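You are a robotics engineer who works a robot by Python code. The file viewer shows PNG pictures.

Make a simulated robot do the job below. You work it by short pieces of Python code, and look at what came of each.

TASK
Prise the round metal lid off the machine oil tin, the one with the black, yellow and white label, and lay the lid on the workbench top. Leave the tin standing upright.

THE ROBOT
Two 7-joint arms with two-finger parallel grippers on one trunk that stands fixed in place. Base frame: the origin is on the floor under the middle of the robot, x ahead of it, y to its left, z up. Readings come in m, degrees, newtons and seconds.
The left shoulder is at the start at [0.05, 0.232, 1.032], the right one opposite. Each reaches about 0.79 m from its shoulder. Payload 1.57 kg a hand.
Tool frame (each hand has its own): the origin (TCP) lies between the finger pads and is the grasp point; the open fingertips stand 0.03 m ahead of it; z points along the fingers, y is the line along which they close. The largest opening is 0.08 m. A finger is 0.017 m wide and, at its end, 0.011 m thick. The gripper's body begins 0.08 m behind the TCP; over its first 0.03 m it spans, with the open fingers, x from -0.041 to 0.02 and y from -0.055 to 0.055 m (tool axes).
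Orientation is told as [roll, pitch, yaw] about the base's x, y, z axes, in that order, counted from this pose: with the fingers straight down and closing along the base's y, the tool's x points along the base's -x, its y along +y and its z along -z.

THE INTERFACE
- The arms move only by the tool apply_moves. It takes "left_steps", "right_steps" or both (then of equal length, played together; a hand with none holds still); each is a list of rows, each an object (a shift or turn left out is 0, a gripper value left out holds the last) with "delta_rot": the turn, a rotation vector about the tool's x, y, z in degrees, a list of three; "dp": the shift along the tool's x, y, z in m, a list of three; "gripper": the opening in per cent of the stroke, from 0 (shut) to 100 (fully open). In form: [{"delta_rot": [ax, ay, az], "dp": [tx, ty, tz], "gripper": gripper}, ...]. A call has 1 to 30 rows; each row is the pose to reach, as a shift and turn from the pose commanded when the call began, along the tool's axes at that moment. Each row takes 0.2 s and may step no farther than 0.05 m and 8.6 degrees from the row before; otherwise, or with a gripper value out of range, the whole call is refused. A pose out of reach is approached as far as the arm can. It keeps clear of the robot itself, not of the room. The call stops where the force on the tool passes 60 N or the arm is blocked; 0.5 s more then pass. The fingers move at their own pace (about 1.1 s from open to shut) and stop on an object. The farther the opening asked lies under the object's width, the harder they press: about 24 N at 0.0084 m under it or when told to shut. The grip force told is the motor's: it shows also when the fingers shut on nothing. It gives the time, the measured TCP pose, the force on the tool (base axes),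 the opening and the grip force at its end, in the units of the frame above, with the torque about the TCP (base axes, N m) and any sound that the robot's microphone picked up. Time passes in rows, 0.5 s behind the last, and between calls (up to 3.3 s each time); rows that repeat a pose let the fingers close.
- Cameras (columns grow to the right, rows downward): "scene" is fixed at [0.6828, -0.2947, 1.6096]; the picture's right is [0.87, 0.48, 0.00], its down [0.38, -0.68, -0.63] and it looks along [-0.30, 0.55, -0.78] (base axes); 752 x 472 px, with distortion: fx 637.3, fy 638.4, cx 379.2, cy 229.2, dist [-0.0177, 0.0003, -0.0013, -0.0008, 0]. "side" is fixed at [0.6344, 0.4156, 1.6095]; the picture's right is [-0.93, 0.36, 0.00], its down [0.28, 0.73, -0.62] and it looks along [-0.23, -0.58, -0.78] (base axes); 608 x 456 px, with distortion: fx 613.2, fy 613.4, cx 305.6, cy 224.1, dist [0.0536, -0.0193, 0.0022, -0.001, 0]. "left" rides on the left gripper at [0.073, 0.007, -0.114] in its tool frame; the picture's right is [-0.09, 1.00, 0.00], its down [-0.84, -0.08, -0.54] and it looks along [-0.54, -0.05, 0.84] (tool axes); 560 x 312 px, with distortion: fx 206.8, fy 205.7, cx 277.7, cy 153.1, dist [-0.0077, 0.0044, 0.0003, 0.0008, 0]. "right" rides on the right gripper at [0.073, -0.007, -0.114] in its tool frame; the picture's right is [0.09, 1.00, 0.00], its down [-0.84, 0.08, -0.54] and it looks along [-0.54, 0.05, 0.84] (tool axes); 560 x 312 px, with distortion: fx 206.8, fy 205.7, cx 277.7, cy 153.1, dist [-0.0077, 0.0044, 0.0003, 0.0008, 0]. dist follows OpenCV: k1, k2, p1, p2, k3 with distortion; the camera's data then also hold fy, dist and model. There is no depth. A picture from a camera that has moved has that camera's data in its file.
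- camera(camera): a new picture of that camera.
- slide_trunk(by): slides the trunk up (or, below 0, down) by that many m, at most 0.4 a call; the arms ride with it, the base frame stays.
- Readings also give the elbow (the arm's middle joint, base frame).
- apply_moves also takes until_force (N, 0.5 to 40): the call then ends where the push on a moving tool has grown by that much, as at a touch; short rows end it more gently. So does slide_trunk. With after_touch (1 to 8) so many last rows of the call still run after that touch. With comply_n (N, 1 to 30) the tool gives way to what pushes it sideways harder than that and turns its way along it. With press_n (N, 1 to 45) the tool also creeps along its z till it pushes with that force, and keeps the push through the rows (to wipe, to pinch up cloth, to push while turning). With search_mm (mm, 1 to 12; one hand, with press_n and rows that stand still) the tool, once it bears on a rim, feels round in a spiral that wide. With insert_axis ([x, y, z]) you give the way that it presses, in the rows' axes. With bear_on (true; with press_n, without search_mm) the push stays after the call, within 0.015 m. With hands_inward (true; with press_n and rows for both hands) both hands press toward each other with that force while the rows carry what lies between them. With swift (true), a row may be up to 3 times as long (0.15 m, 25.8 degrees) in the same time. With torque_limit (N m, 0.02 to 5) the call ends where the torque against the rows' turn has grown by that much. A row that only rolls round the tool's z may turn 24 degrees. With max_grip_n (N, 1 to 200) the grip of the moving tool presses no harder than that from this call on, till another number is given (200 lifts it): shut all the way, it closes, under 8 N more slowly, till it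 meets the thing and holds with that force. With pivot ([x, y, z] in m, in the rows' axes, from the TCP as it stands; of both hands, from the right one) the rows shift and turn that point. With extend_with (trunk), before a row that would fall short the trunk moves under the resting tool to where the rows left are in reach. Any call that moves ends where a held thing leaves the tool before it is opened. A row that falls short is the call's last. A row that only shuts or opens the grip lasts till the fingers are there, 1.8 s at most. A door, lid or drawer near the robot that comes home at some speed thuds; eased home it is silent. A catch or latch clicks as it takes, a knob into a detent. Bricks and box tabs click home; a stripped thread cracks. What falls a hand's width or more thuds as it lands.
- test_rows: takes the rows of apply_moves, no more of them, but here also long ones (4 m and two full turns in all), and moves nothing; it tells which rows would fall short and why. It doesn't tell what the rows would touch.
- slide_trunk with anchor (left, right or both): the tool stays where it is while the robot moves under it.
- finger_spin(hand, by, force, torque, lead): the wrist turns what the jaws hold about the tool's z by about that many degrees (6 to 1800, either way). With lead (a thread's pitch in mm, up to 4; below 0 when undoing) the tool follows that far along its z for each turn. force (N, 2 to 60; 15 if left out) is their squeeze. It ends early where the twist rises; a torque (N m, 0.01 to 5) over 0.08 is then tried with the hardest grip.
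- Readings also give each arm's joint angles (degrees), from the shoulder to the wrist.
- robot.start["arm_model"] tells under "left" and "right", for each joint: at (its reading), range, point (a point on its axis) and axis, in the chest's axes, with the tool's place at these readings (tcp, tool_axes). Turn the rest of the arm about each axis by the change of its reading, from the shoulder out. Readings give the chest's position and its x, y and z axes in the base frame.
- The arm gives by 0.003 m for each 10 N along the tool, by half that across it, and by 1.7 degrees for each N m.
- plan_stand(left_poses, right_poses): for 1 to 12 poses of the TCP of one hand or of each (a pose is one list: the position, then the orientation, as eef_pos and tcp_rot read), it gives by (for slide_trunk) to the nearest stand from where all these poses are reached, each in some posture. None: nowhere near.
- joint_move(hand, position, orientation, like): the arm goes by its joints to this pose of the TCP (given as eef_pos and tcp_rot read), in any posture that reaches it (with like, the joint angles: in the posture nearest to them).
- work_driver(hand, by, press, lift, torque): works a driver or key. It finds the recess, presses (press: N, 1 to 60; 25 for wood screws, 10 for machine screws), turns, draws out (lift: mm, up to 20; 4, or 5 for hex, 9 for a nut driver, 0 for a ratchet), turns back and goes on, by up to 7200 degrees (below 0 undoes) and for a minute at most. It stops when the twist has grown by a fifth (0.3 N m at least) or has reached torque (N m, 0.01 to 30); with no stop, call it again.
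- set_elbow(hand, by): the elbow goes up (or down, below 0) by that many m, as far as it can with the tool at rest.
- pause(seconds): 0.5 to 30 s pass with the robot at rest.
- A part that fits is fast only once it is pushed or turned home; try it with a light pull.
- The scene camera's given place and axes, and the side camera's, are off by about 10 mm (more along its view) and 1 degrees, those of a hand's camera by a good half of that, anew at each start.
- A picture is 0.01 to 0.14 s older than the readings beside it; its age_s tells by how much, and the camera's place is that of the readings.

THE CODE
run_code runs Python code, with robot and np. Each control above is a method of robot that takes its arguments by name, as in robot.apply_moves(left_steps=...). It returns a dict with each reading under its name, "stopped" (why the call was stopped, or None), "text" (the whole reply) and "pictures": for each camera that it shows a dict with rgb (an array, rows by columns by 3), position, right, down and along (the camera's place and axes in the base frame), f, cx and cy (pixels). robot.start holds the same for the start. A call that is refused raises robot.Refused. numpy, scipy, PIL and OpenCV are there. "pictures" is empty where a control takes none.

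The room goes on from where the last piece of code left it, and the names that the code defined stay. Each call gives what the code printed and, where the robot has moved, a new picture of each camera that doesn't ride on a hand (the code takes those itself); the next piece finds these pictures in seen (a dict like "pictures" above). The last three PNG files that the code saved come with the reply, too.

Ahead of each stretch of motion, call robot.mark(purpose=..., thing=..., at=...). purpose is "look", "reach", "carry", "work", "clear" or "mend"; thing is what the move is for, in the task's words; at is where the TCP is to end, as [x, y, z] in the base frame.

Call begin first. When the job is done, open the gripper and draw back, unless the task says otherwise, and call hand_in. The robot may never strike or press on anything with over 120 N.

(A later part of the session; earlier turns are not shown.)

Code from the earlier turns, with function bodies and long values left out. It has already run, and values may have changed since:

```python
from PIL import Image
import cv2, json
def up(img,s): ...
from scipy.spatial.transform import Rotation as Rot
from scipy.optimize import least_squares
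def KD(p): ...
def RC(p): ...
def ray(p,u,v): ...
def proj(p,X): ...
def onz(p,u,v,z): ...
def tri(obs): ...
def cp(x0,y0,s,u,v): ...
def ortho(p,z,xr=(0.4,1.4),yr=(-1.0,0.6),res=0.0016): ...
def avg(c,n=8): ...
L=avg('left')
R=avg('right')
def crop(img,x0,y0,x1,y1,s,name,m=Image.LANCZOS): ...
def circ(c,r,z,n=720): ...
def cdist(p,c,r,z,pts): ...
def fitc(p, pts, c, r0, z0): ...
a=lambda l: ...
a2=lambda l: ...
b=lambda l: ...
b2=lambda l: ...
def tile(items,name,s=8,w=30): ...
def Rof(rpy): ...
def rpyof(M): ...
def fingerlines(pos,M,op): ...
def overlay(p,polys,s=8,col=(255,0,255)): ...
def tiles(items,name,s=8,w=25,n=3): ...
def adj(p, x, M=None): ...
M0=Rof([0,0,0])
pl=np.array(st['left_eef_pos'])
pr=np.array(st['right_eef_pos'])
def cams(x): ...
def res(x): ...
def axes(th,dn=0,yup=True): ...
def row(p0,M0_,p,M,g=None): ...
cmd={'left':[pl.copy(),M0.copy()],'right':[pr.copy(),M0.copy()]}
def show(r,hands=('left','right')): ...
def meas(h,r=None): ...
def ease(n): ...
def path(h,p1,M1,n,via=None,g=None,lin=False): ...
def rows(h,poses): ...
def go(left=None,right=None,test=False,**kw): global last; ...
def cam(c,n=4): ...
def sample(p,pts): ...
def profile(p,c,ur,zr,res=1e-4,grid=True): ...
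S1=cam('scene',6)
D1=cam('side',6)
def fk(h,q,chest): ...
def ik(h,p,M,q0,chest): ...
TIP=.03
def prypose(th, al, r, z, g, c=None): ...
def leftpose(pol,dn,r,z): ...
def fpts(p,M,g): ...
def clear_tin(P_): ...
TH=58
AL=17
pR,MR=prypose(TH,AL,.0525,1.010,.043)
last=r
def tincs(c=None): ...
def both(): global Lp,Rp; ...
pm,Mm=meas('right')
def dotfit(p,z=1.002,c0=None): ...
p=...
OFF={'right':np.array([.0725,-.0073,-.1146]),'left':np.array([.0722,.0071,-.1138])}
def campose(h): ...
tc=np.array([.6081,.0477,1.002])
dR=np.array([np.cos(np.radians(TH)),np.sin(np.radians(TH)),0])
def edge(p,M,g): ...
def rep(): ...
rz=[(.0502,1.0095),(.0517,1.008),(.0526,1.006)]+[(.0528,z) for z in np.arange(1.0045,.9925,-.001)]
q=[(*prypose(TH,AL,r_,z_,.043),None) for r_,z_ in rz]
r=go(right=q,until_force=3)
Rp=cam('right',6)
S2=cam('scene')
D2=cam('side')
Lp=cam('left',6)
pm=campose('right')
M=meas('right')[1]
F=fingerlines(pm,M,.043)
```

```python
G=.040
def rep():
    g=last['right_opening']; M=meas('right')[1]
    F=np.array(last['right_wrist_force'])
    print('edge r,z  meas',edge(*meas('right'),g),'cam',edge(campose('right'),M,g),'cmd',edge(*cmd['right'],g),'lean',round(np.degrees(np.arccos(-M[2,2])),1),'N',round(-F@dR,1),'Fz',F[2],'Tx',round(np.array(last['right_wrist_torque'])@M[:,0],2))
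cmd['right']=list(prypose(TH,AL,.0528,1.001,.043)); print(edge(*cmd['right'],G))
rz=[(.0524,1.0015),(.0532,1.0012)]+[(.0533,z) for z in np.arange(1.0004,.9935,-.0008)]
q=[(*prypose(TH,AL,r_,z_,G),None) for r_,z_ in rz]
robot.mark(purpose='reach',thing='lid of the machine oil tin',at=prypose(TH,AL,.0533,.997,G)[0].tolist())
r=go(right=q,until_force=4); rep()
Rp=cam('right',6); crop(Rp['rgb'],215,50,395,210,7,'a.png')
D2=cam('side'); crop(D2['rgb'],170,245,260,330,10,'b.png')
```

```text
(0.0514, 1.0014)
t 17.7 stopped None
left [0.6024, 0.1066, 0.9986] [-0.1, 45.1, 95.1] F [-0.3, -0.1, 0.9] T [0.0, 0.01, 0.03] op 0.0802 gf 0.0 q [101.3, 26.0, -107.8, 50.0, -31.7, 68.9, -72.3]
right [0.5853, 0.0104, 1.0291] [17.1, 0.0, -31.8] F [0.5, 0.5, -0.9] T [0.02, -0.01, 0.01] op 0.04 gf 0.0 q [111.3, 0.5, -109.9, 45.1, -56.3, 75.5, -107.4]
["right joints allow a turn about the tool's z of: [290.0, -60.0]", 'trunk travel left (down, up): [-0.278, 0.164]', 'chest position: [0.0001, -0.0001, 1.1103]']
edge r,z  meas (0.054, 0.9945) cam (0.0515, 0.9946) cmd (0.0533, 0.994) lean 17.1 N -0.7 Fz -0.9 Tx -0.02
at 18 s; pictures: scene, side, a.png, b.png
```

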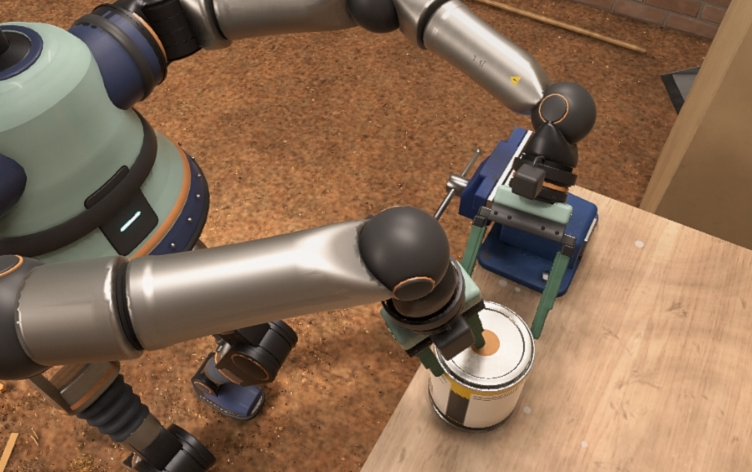

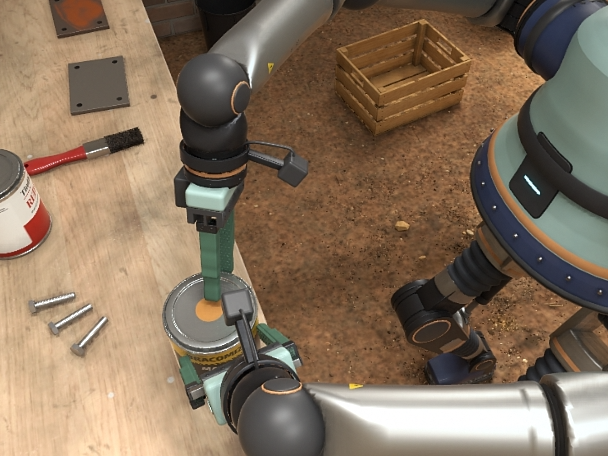

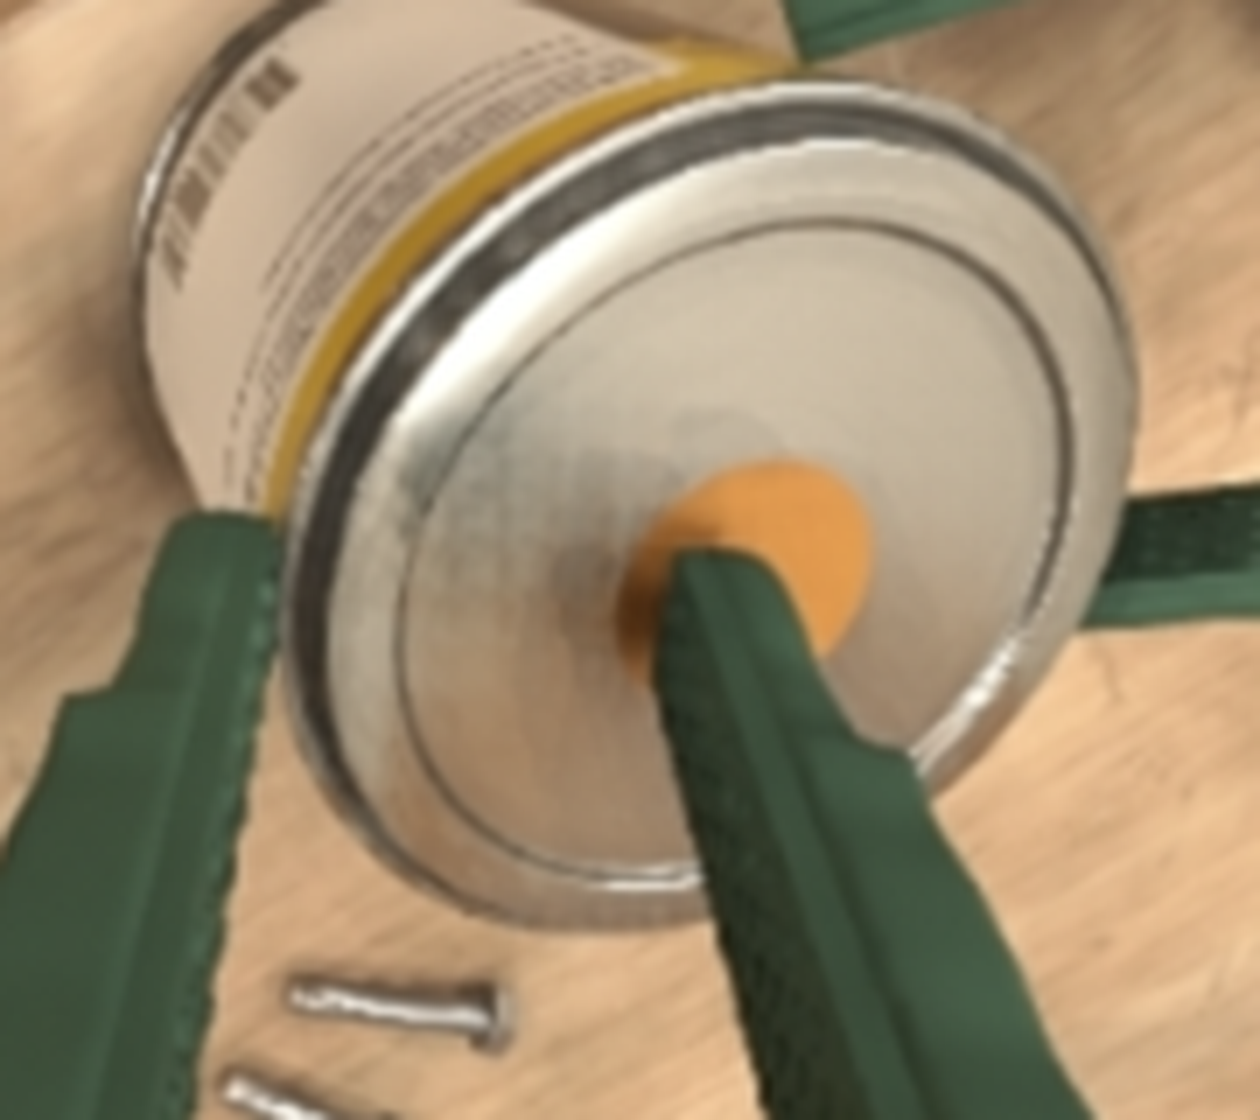

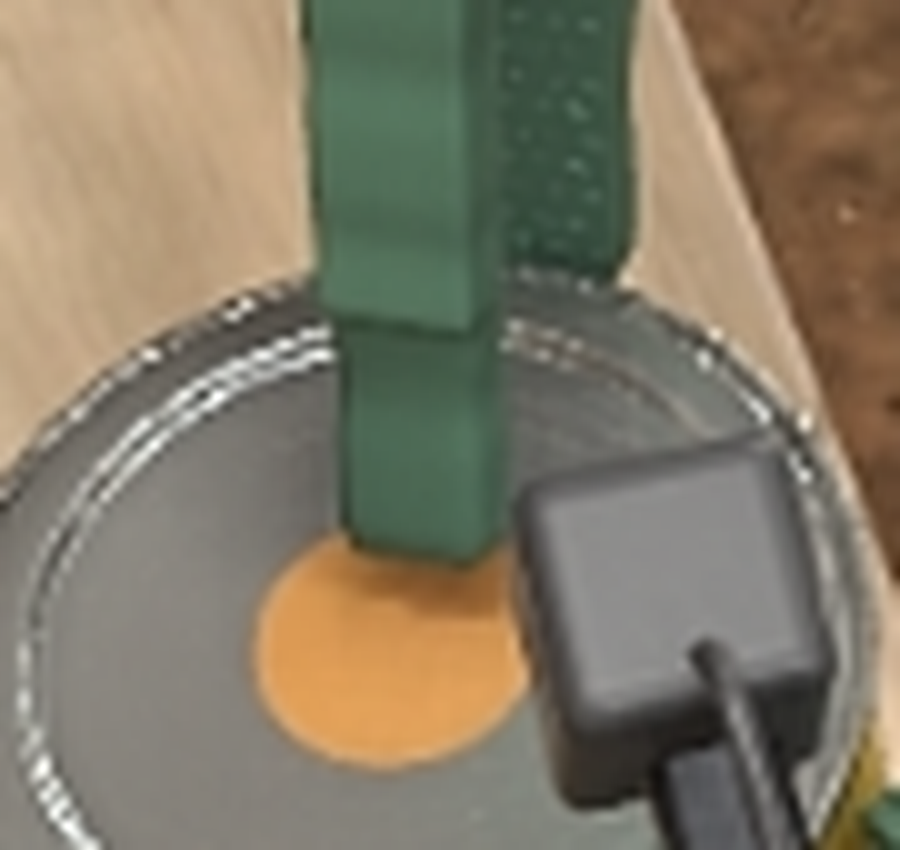

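```python
rz=[(.0533,.996),(.0532,.9975)]+[(r_,.998) for r_ in np.arange(.0526,.0465,-.0006)]
q=[(*prypose(TH,AL,r_,z_,G),None) for r_,z_ in rz]
robot.mark(purpose='reach',thing='lid of the machine oil tin',at=prypose(TH,AL,.0495,.998,G)[0].tolist())
r=go(right=q,until_force=5); rep()
Rp=cam('right',6); crop(Rp['rgb'],215,50,395,210,7,'a.png')
S2=cam('scene'); crop(S2['rgb'],405,300,505,400,9,'b.png')
print(dotfit(cam('side')),dotfit(cam('left')))
```

```text
t 20.5 stopped stopped in row 11 (right hand): the force on the tool changed by as much as was asked; the commanded pose now lies on the row's line, as far along as the tool got
left [0.6042, 0.1086, 0.9995] [-0.1, 44.8, 95.3] F [-0.2, 1.3, -0.7] T [0.04, -0.04, 0.06] op 0.0802 gf 0.1 q [101.4, 26.1, -107.9, 50.1, -31.8, 68.8, -72.1]
right [0.5865, 0.0149, 1.033] [16.7, 0.0, -32.0] F [-1.2, -1.1, -1.1] T [-0.02, 0.04, 0.02] op 0.0405 gf 0.3 q [111.2, -1.0, -109.7, 42.4, -56.2, 77.0, -108.1]
["right joints allow a turn about the tool's z of: [290.0, -60.0]", 'trunk travel left (down, up): [-0.278, 0.164]', 'chest position: [0.0001, -0.0001, 1.1103]', "stopped in row 11 (right hand): the force on the tool changed by as much as was asked; the commanded pose now lies on the row's line, as far along as the tool got"]
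edge r,z  meas (0.05, 0.9984) cam (0.0493, 0.9976) cmd (0.05, 0.9984) lean 16.7 N 1.6 Fz -1.1 Tx 0.04
[0.6093 0.0488 0.0161] [0.6108 0.0485 0.0166]
at 20 s; pictures: scene, side, a.png, b.png
```

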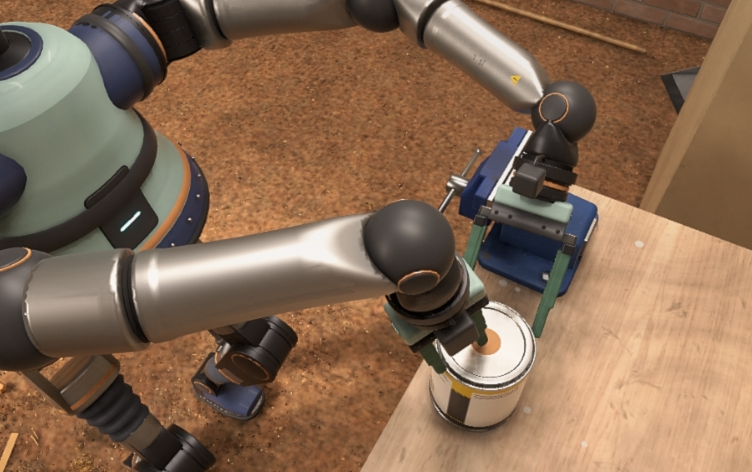

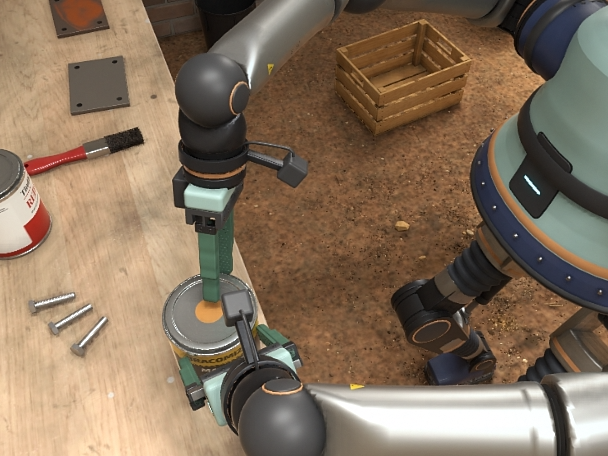

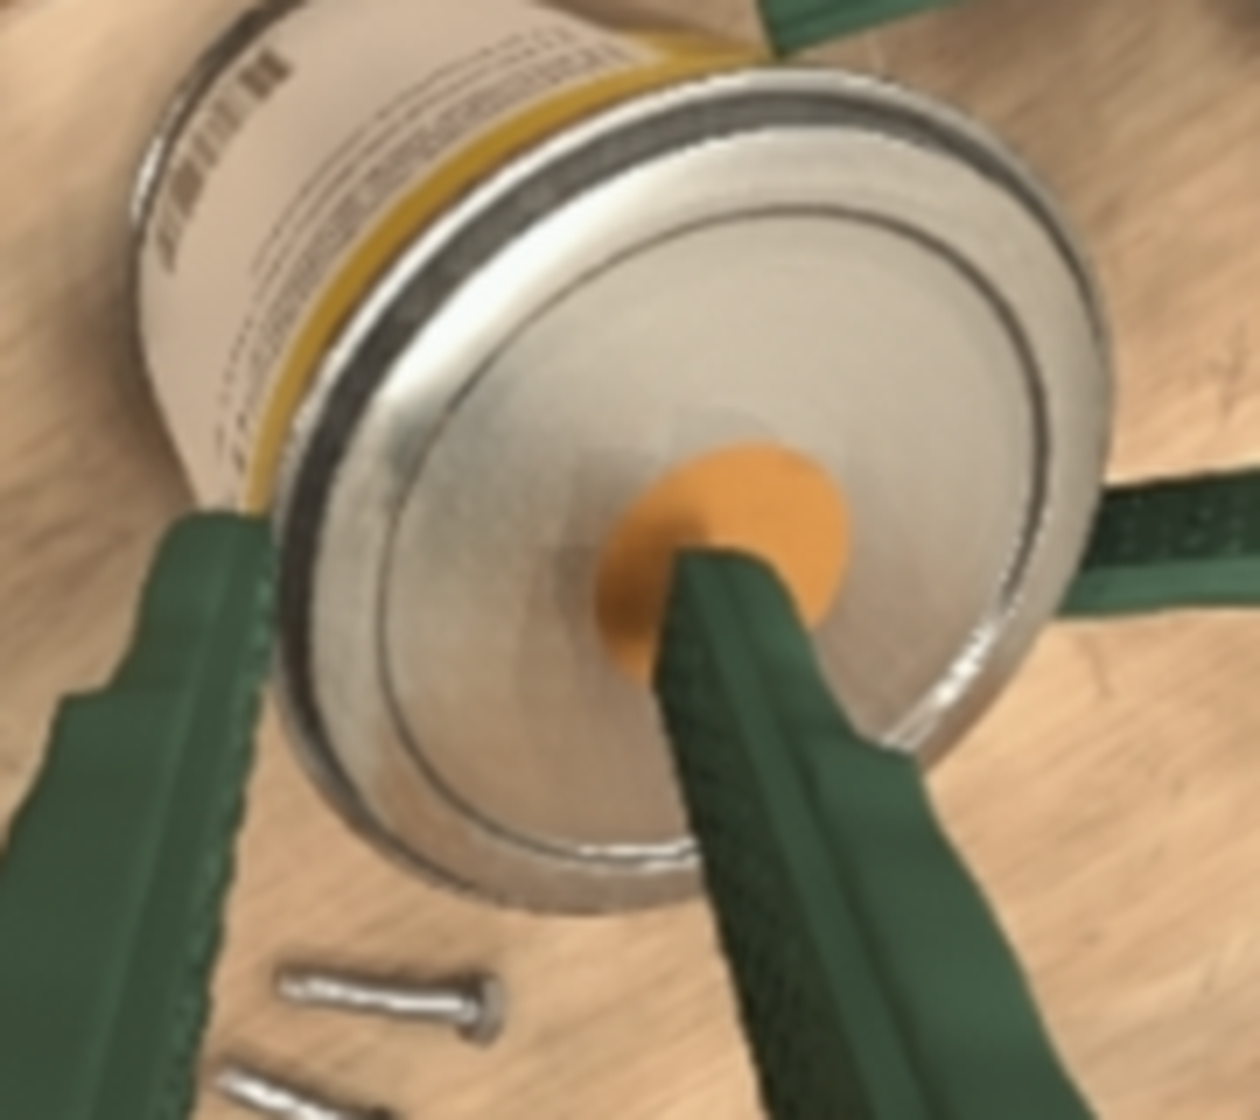

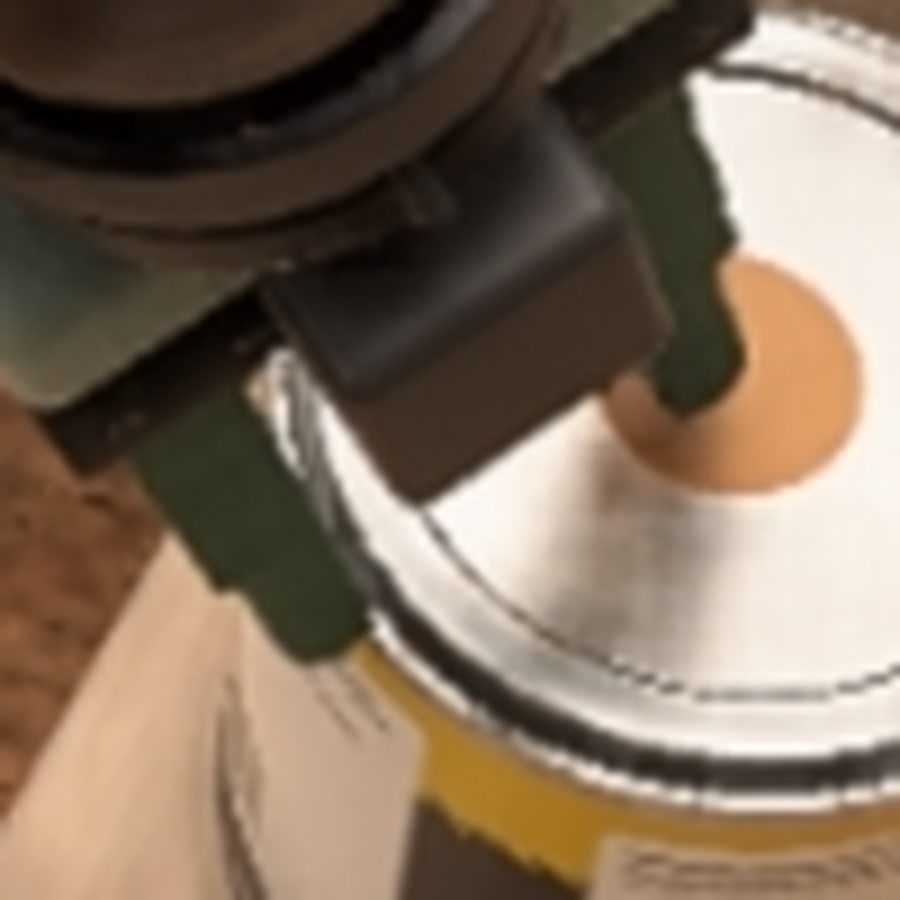

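```python
print('after try 2',dotfit(D2))
cmd['right']=list(prypose(TH,AL,.0495,.998,G))
p0,Mc=cmd['right']
q=[(p0+Mc[:,2]*s,Mc,None) for s in np.arange(.0006,.0055,.0006)]
robot.mark(purpose='work',thing='lid of the machine oil tin',at=(p0+Mc[:,2]*.002).tolist())
r=go(right=q,until_force=5); rep()
Rp=cam('right',6); crop(Rp['rgb'],215,50,395,210,7,'a.png')
print(dotfit(cam('side')),dotfit(cam('left')))
```

```text
after try 2 [0.6088 0.0473 0.016 ]
t 22.3 stopped stopped in row 7 (right hand): the force on the tool changed by as much as was asked; the commanded pose now lies on the row's line, as far along as the tool got
left [0.6042, 0.1086, 0.9997] [0.0, 44.8, 95.3] F [0.4, 1.0, -0.9] T [-0.01, -0.02, 0.05] op 0.0802 gf 0.1 q [101.4, 26.1, -107.8, 50.0, -31.8, 68.9, -72.1]
right [0.5867, 0.0144, 1.032] [16.7, 0.0, -32.0] F [-0.4, -0.6, 0.6] T [-0.05, 0.0, 0.01] op 0.04 gf 0.4 q [111.1, -0.9, -109.7, 42.5, -56.3, 76.8, -108.1]
["right joints allow a turn about the tool's z of: [290.0, -60.0]", 'trunk travel left (down, up): [-0.278, 0.164]', 'chest position: [0.0001, -0.0001, 1.1103]', "stopped in row 7 (right hand): the force on the tool changed by as much as was asked; the commanded pose now lies on the row's line, as far along as the tool got"]
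edge r,z  meas (0.0501, 0.9975) cam (0.0508, 0.9978) cmd (0.0501, 0.9975) lean 16.7 N 0.7 Fz 0.6 Tx 0.04
[0.6094 0.0488 0.0161] [0.611  0.0485 0.0166]
at 22 s; pictures: scene, side, a.png
```

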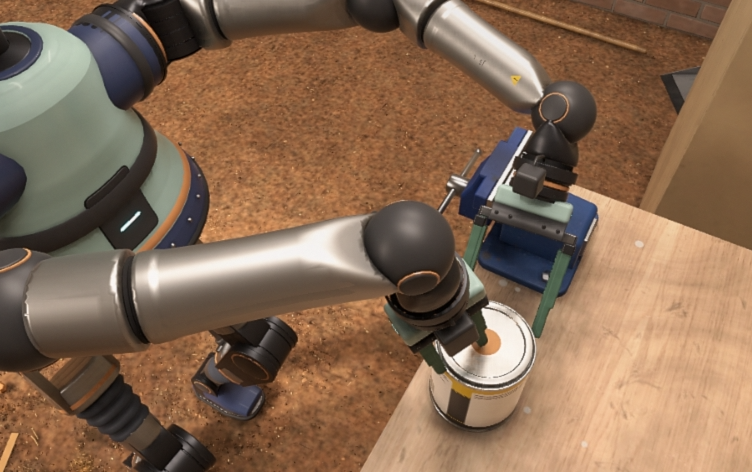

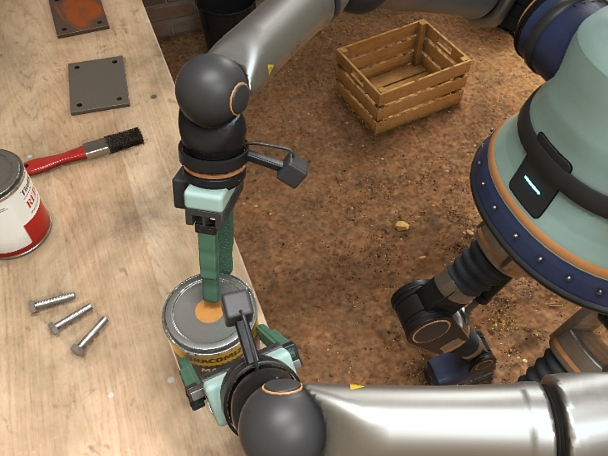

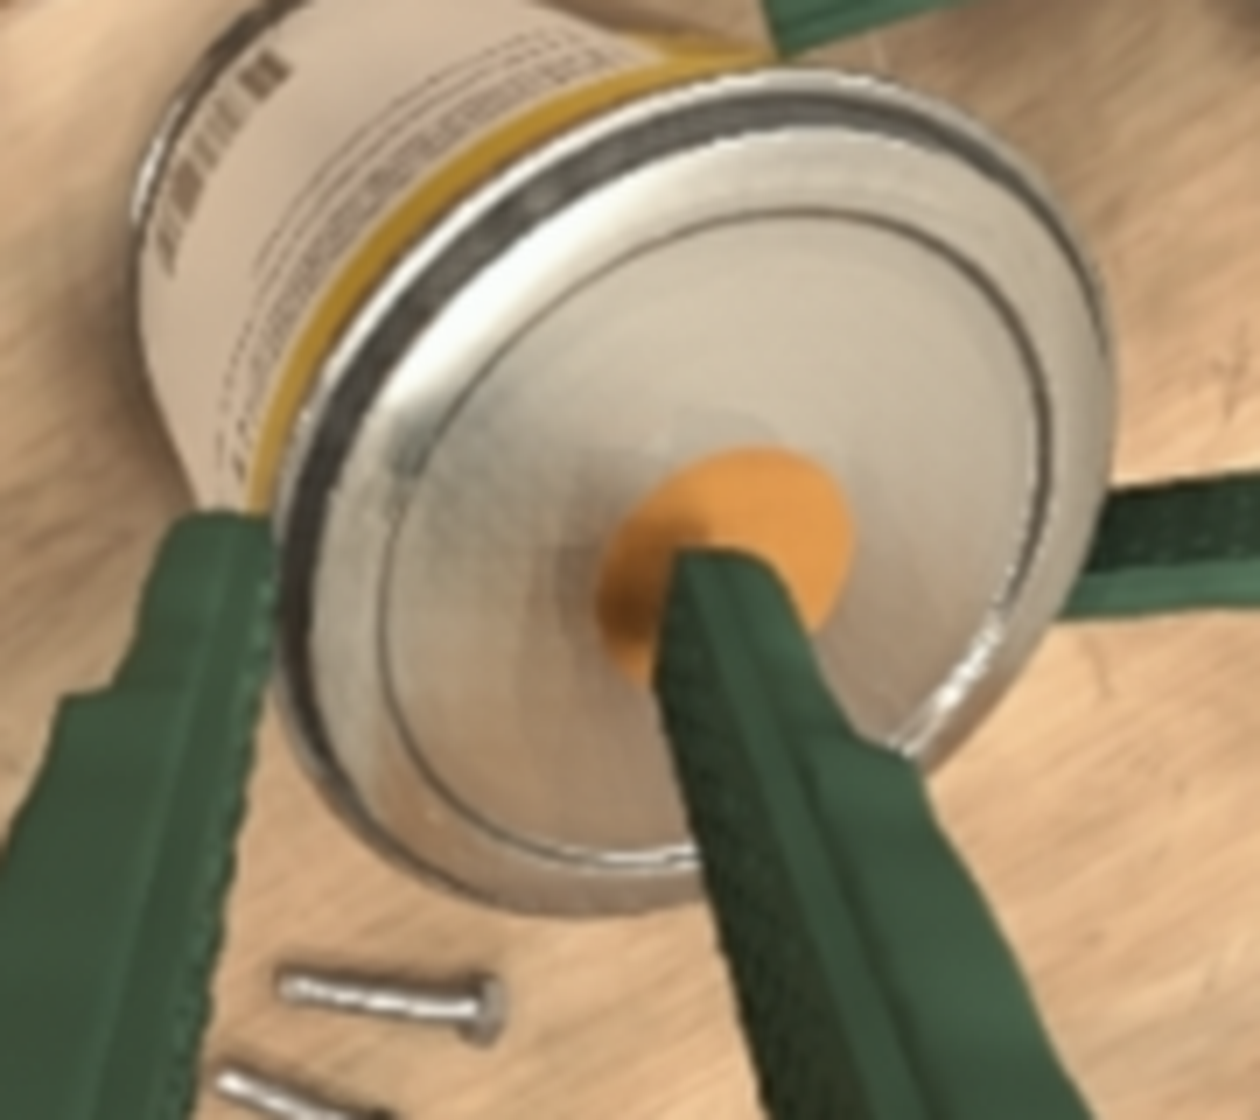

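```python
cmd['right']=list(prypose(TH,AL,.0495,.9974,G))
rz=[(.0495-.006*s,.9974-.0008*s) for s in np.arange(1,7)/6]; rz+=rz[-1:]*2
q=[(*prypose(TH,AL,r_,z_,G),None) for r_,z_ in rz]
robot.mark(purpose='work',thing='lid of the machine oil tin',at=q[-1][0].tolist())
r=go(right=q); rep()
Rp=cam('right',6); crop(Rp['rgb'],215,50,395,210,7,'a.png')
print(dotfit(cam('side')),dotfit(cam('left')))
def rollposes(psis,piv,extra=lambda s:0):
    p0,Mc=cmd['right']; out=[]
    for k,ps in enumerate(psis):
        Rr=Rot.from_rotvec(Mc[:,1]*np.radians(ps)).as_matrix()
        out.append((piv+Rr@(p0-piv)+extra((k+1)/len(psis)),Rr@Mc,None))
    return out
p0,Mc=cmd['right']; piv=p0+Mc@np.array([.0085,-G/2,TIP])
q=rollposes(-np.arange(3,37,3),piv); print(q[-1][0]-q[-1][1][:,2]*.21)
t=go(right=q,test=True)
```

```text
t 24.0 stopped None
left [0.6057, 0.1108, 1.0] [-0.3, 44.7, 95.4] F [2.6, 3.7, 0.2] T [0.04, -0.07, 0.16] op 0.0802 gf 0.1 q [101.5, 26.2, -107.9, 50.0, -31.9, 68.7, -72.0]
right [0.5896, 0.0168, 1.0325] [16.5, 0.0, -32.3] F [-3.2, -5.5, 2.4] T [-0.19, 0.06, -0.02] op 0.0411 gf 2.1 q [110.5, -2.5, -109.6, 39.7, -56.3, 77.8, -108.7]
["right joints allow a turn about the tool's z of: [290.0, -60.0]", 'trunk travel left (down, up): [-0.278, 0.164]', 'chest position: [-0.0002, -0.0003, 1.1103]']
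edge r,z  meas (0.0472, 0.9979) cam (0.047, 0.9964) cmd (0.044, 0.9964) lean 16.5 N 6.4 Fz 2.4 Tx 0.19
[0.6105 0.0505 0.016 ] [0.6118 0.0516 0.0164]
[0.4433 0.0533 1.1929]
every row is in reach
at 24 s; pictures: scene, side, a.png
```

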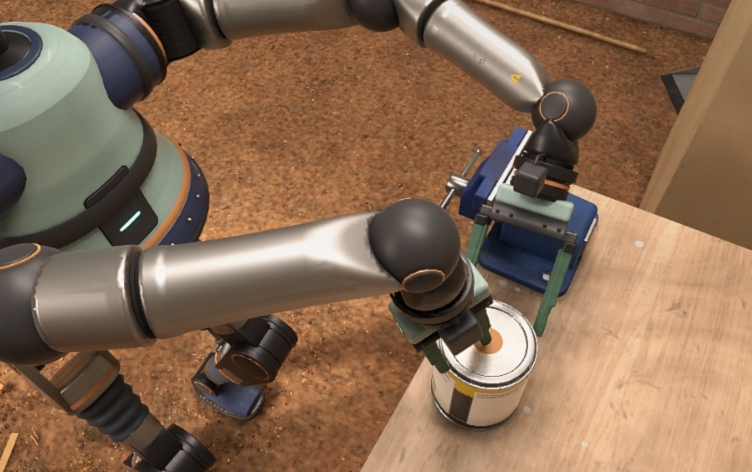

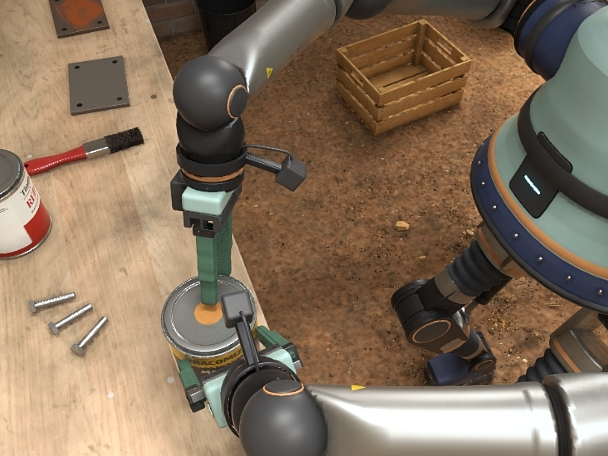

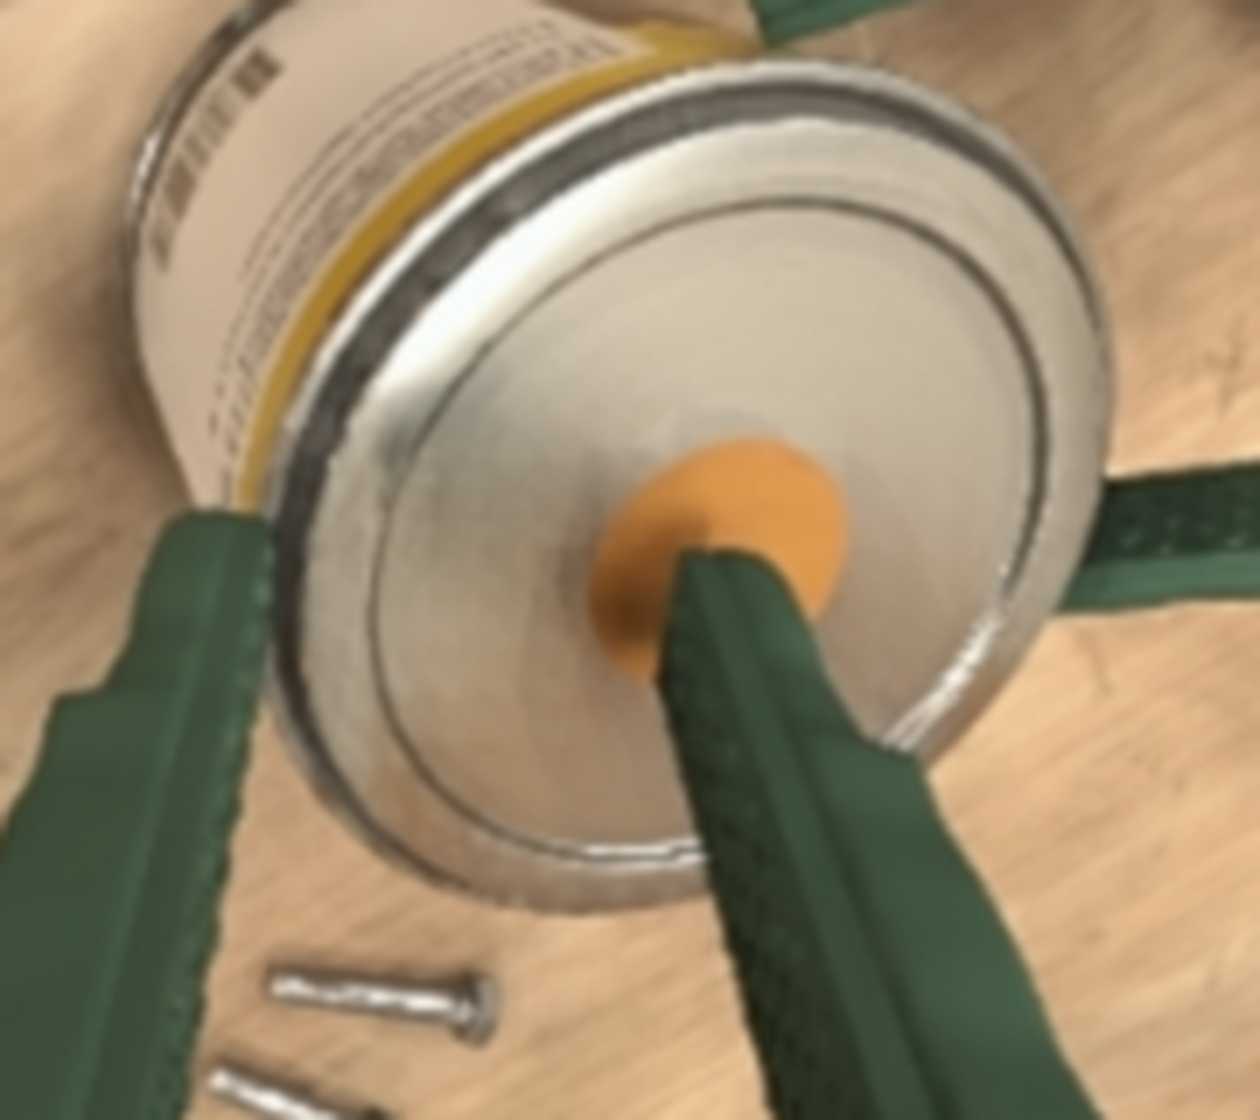

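```python
p0,Mc=cmd['right']; dv=dR*.004+np.array([0,0,-.0008])
piv=p0+Mc@np.array([.0085,-G/2,TIP])
q=[(p0+dv*s,Mc,None) for s in (.33,.67,1)]+rollposes(-np.array([1.5,4,7,10,13,16,18,18,18]),piv,lambda s:dv)
pl0,Ml=cmd['left']; ql=[(pl0-dR*.0035*min(1,(k+1)/3),Ml,None) for k in range(len(q))]
robot.mark(purpose='work',thing='lid of the machine oil tin',at=q[-1][0].tolist())
r=go(left=ql,right=q); rep()
def tq():
    p,M=meas('right'); F=np.array(last['right_wrist_force']);T=np.array(last['right_wrist_torque'])
    e=M@np.array([0,-last['right_opening']/2,TIP]); print('torque about pad edge (tool axes)',M.T@(T-np.cross(e,F)),'F tool',M.T@F)
tq()
Rp=cam('right',6); crop(Rp['rgb'],215,50,395,210,7,'a.png')
S2=cam('scene'); crop(S2['rgb'],415,290,545,410,8,'b.png')
Lp=cam('left'); crop(Lp['rgb'],190,0,370,150,6,'c.png')
print(dotfit(cam('side')),dotfit(Lp))
```

```text
t 26.5 stopped None
left [0.6057, 0.1083, 1.0005] [-0.4, 44.6, 95.6] F [3.1, 6.2, 0.2] T [0.1, -0.04, 0.2] op 0.0802 gf 0.1 q [101.6, 26.3, -108.0, 50.6, -32.2, 68.1, -71.4]
right [0.584, 0.0259, 1.0334] [17.4, -17.3, -37.3] F [-2.2, -3.5, 3.7] T [-0.22, 0.12, -0.04] op 0.0407 gf 1.3 q [119.1, -2.4, -117.7, 59.2, -68.1, 66.1, -88.6]
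["left joints allow a turn about the tool's z of: [110.0, -260.0]", "right joints allow a turn about the tool's z of: [270.0, -80.0]", 'trunk travel left (down, up): [-0.278, 0.164]', 'chest position: [-0.0001, 0.0, 1.1103]', 'heard: pop']
edge r,z  meas (0.0426, 1.0003) cam (0.0411, 1.0011) cmd (0.0406, 0.9982) lean 24.3 N 4.1 Fz 3.7 Tx 0.25
torque about pad edge (tool axes) [ 0.0697  0.0181 -0.0156] F tool [-1.4544 -2.9055 -4.497 ]
[0.6142 0.0552 0.0163] [0.6157 0.0561 0.0163]
at 27 s; pictures: scene, side, a.png, b.png, c.png
```

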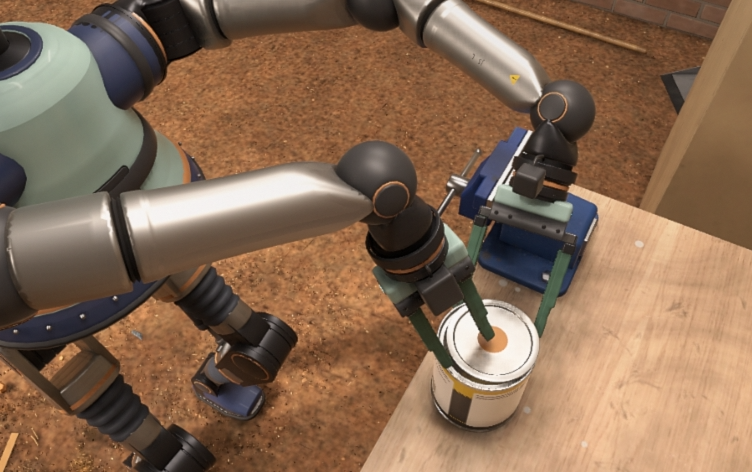

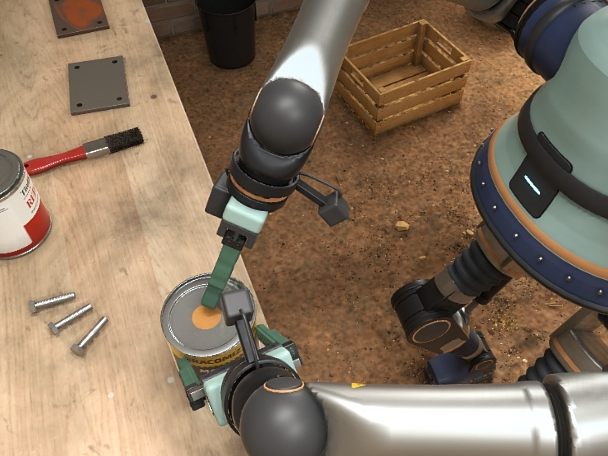

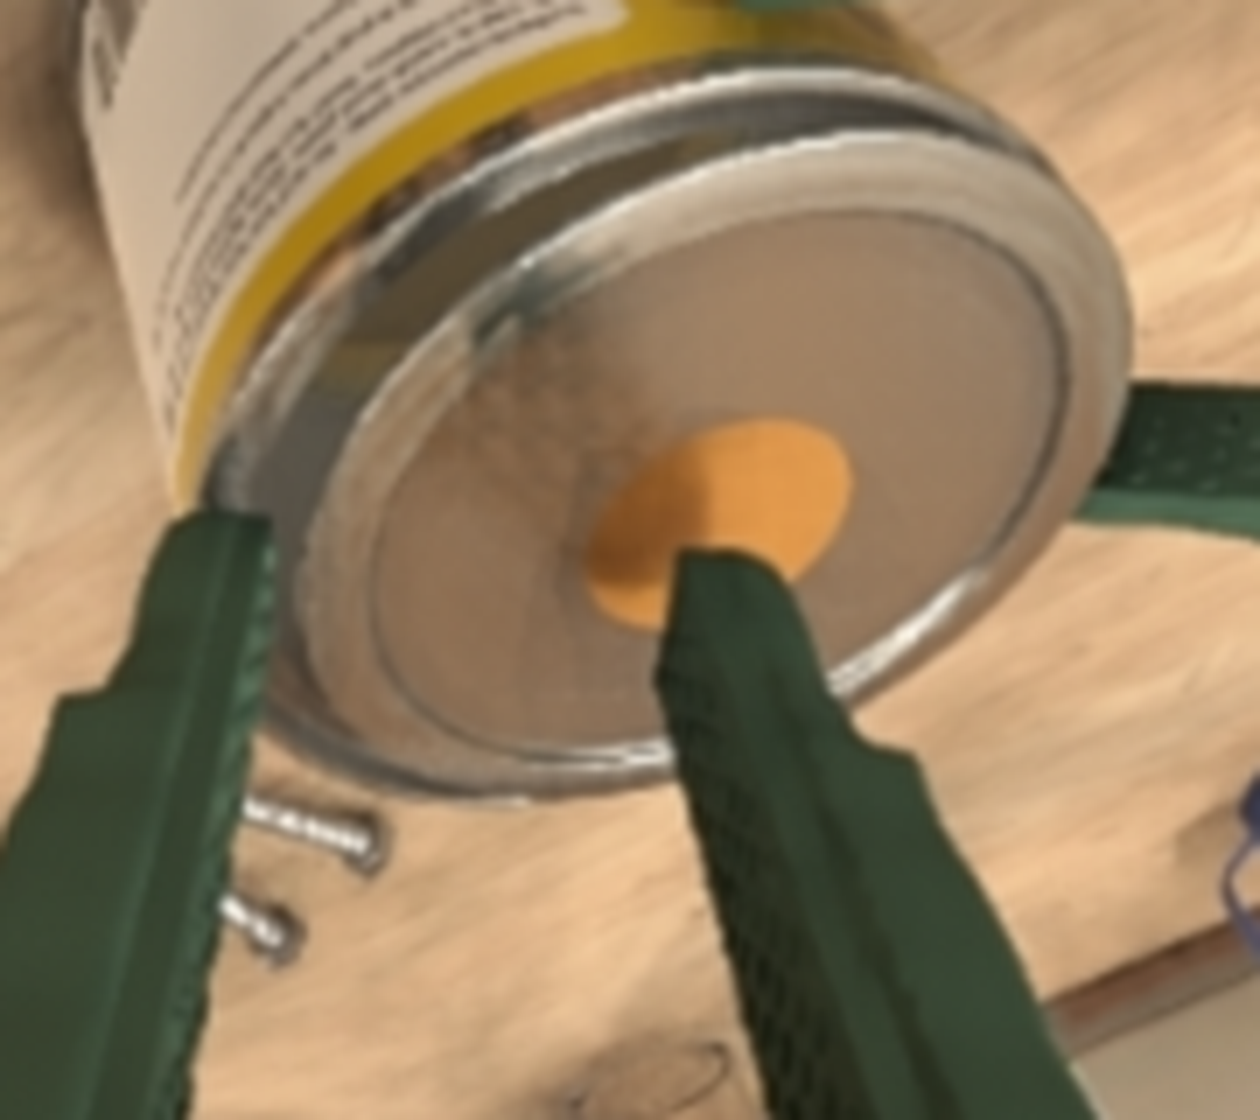

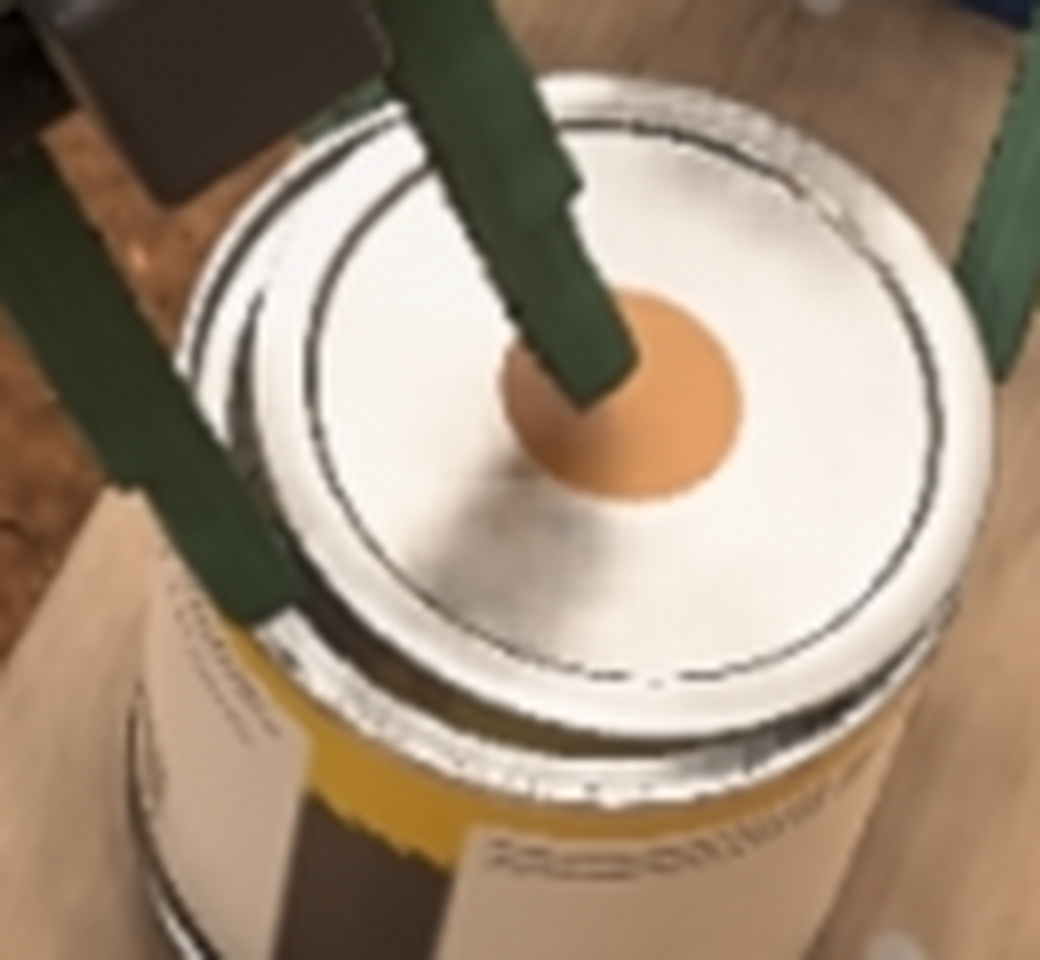

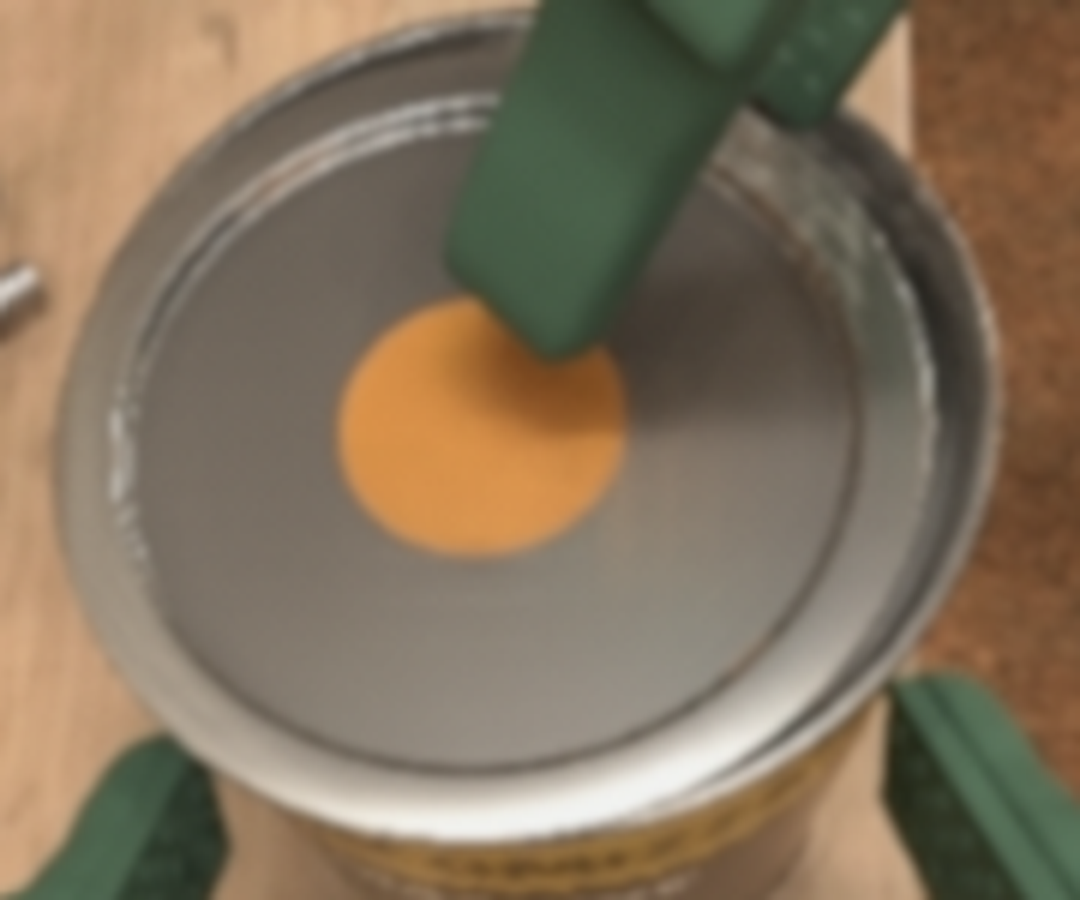

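```python
D2=cam('side',6)
crop(D2['rgb'],155,262,270,375,9,'a.png')
def circ3(c,n,r,h=0,k=720):
    n=np.array(n,float);n/=np.linalg.norm(n); u=np.cross([0,1,0],n);u/=np.linalg.norm(u); v=np.cross(n,u); a_=np.linspace(0,2*np.pi,k)
    return np.array(c)+n*h+r*(np.cos(a_)[:,None]*u+np.sin(a_)[:,None]*v)
def cd3(p,P3,pts):
    q=proj(p,P3); out=[]
    for t in pts:
        t=np.array(t); i=np.argmin(np.linalg.norm(q[:-1]-t,axis=1)); e=q[i+1]-q[i]; e/=np.linalg.norm(e); out.append(e[0]*(t-q[i])[1]-e[1]*(t-q[i])[0])
    return np.array(out)
def topview(p,z,c,half=.07,res=2e-4):
    xs=np.arange(half,-half,-res); X,Y=np.meshgrid(xs+c[0],xs+c[1],indexing='ij'); return sample(p,np.stack([X,Y,np.full_like(X,z)],-1))
for z in (1.0,1.002,1.004,1.006,1.008): print(z,[dotfit(p,z,np.array([.614,.055])) for p in (D2,Lp,Rp)])
c0=np.array([.61,.05])
ims=[topview(p,1.002,c0) for p in (S2,D2,Lp,Rp)]
for im in ims:
    cv2.circle(im,(int((.07-.005)/2e-4),int((.07-.0045)/2e-4)),int(.0504/2e-4),(255,0,255),1,cv2.LINE_AA); cv2.circle(im,(int((.07-.005)/2e-4),int((.07-.0045)/2e-4)),int(.0417/2e-4),(255,0,255),1,cv2.LINE_AA)
Image.fromarray(np.vstack([np.hstack(ims[:2]),np.hstack(ims[2:])])).save('b.png')
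ims=[topview(p,.997,c0) for p in (S2,D2,Lp,Rp)]
for im in ims:
    for rr in (.054,.047): cv2.circle(im,(350,350),int(rr/2e-4),(255,0,255),1,cv2.LINE_AA)
Image.fromarray(np.vstack([np.hstack(ims[:2]),np.hstack(ims[2:])])).save('c.png')
```

```text
1.0 [array([0.6141, 0.054 , 0.0163]), array([0.616 , 0.0548, 0.0167]), array([0.6159, 0.0554, 0.0167])]
1.002 [array([0.6142, 0.0552, 0.0162]), array([0.6157, 0.0562, 0.0164]), array([0.6134, 0.0554, 0.0165])]
1.004 [array([0.6142, 0.0564, 0.0161]), array([0.6155, 0.0575, 0.0161]), array([0.6109, 0.0554, 0.0166])]
1.006 [array([0.6143, 0.0576, 0.016 ]), array([0.6152, 0.0588, 0.0157]), array([0.6085, 0.0554, 0.0164])]
1.008 [array([0.6143, 0.0588, 0.0159]), array([0.6149, 0.0601, 0.0155]), array([0.6061, 0.0553, 0.0162])]
at 27 s; pictures: a.png, b.png, c.png
```

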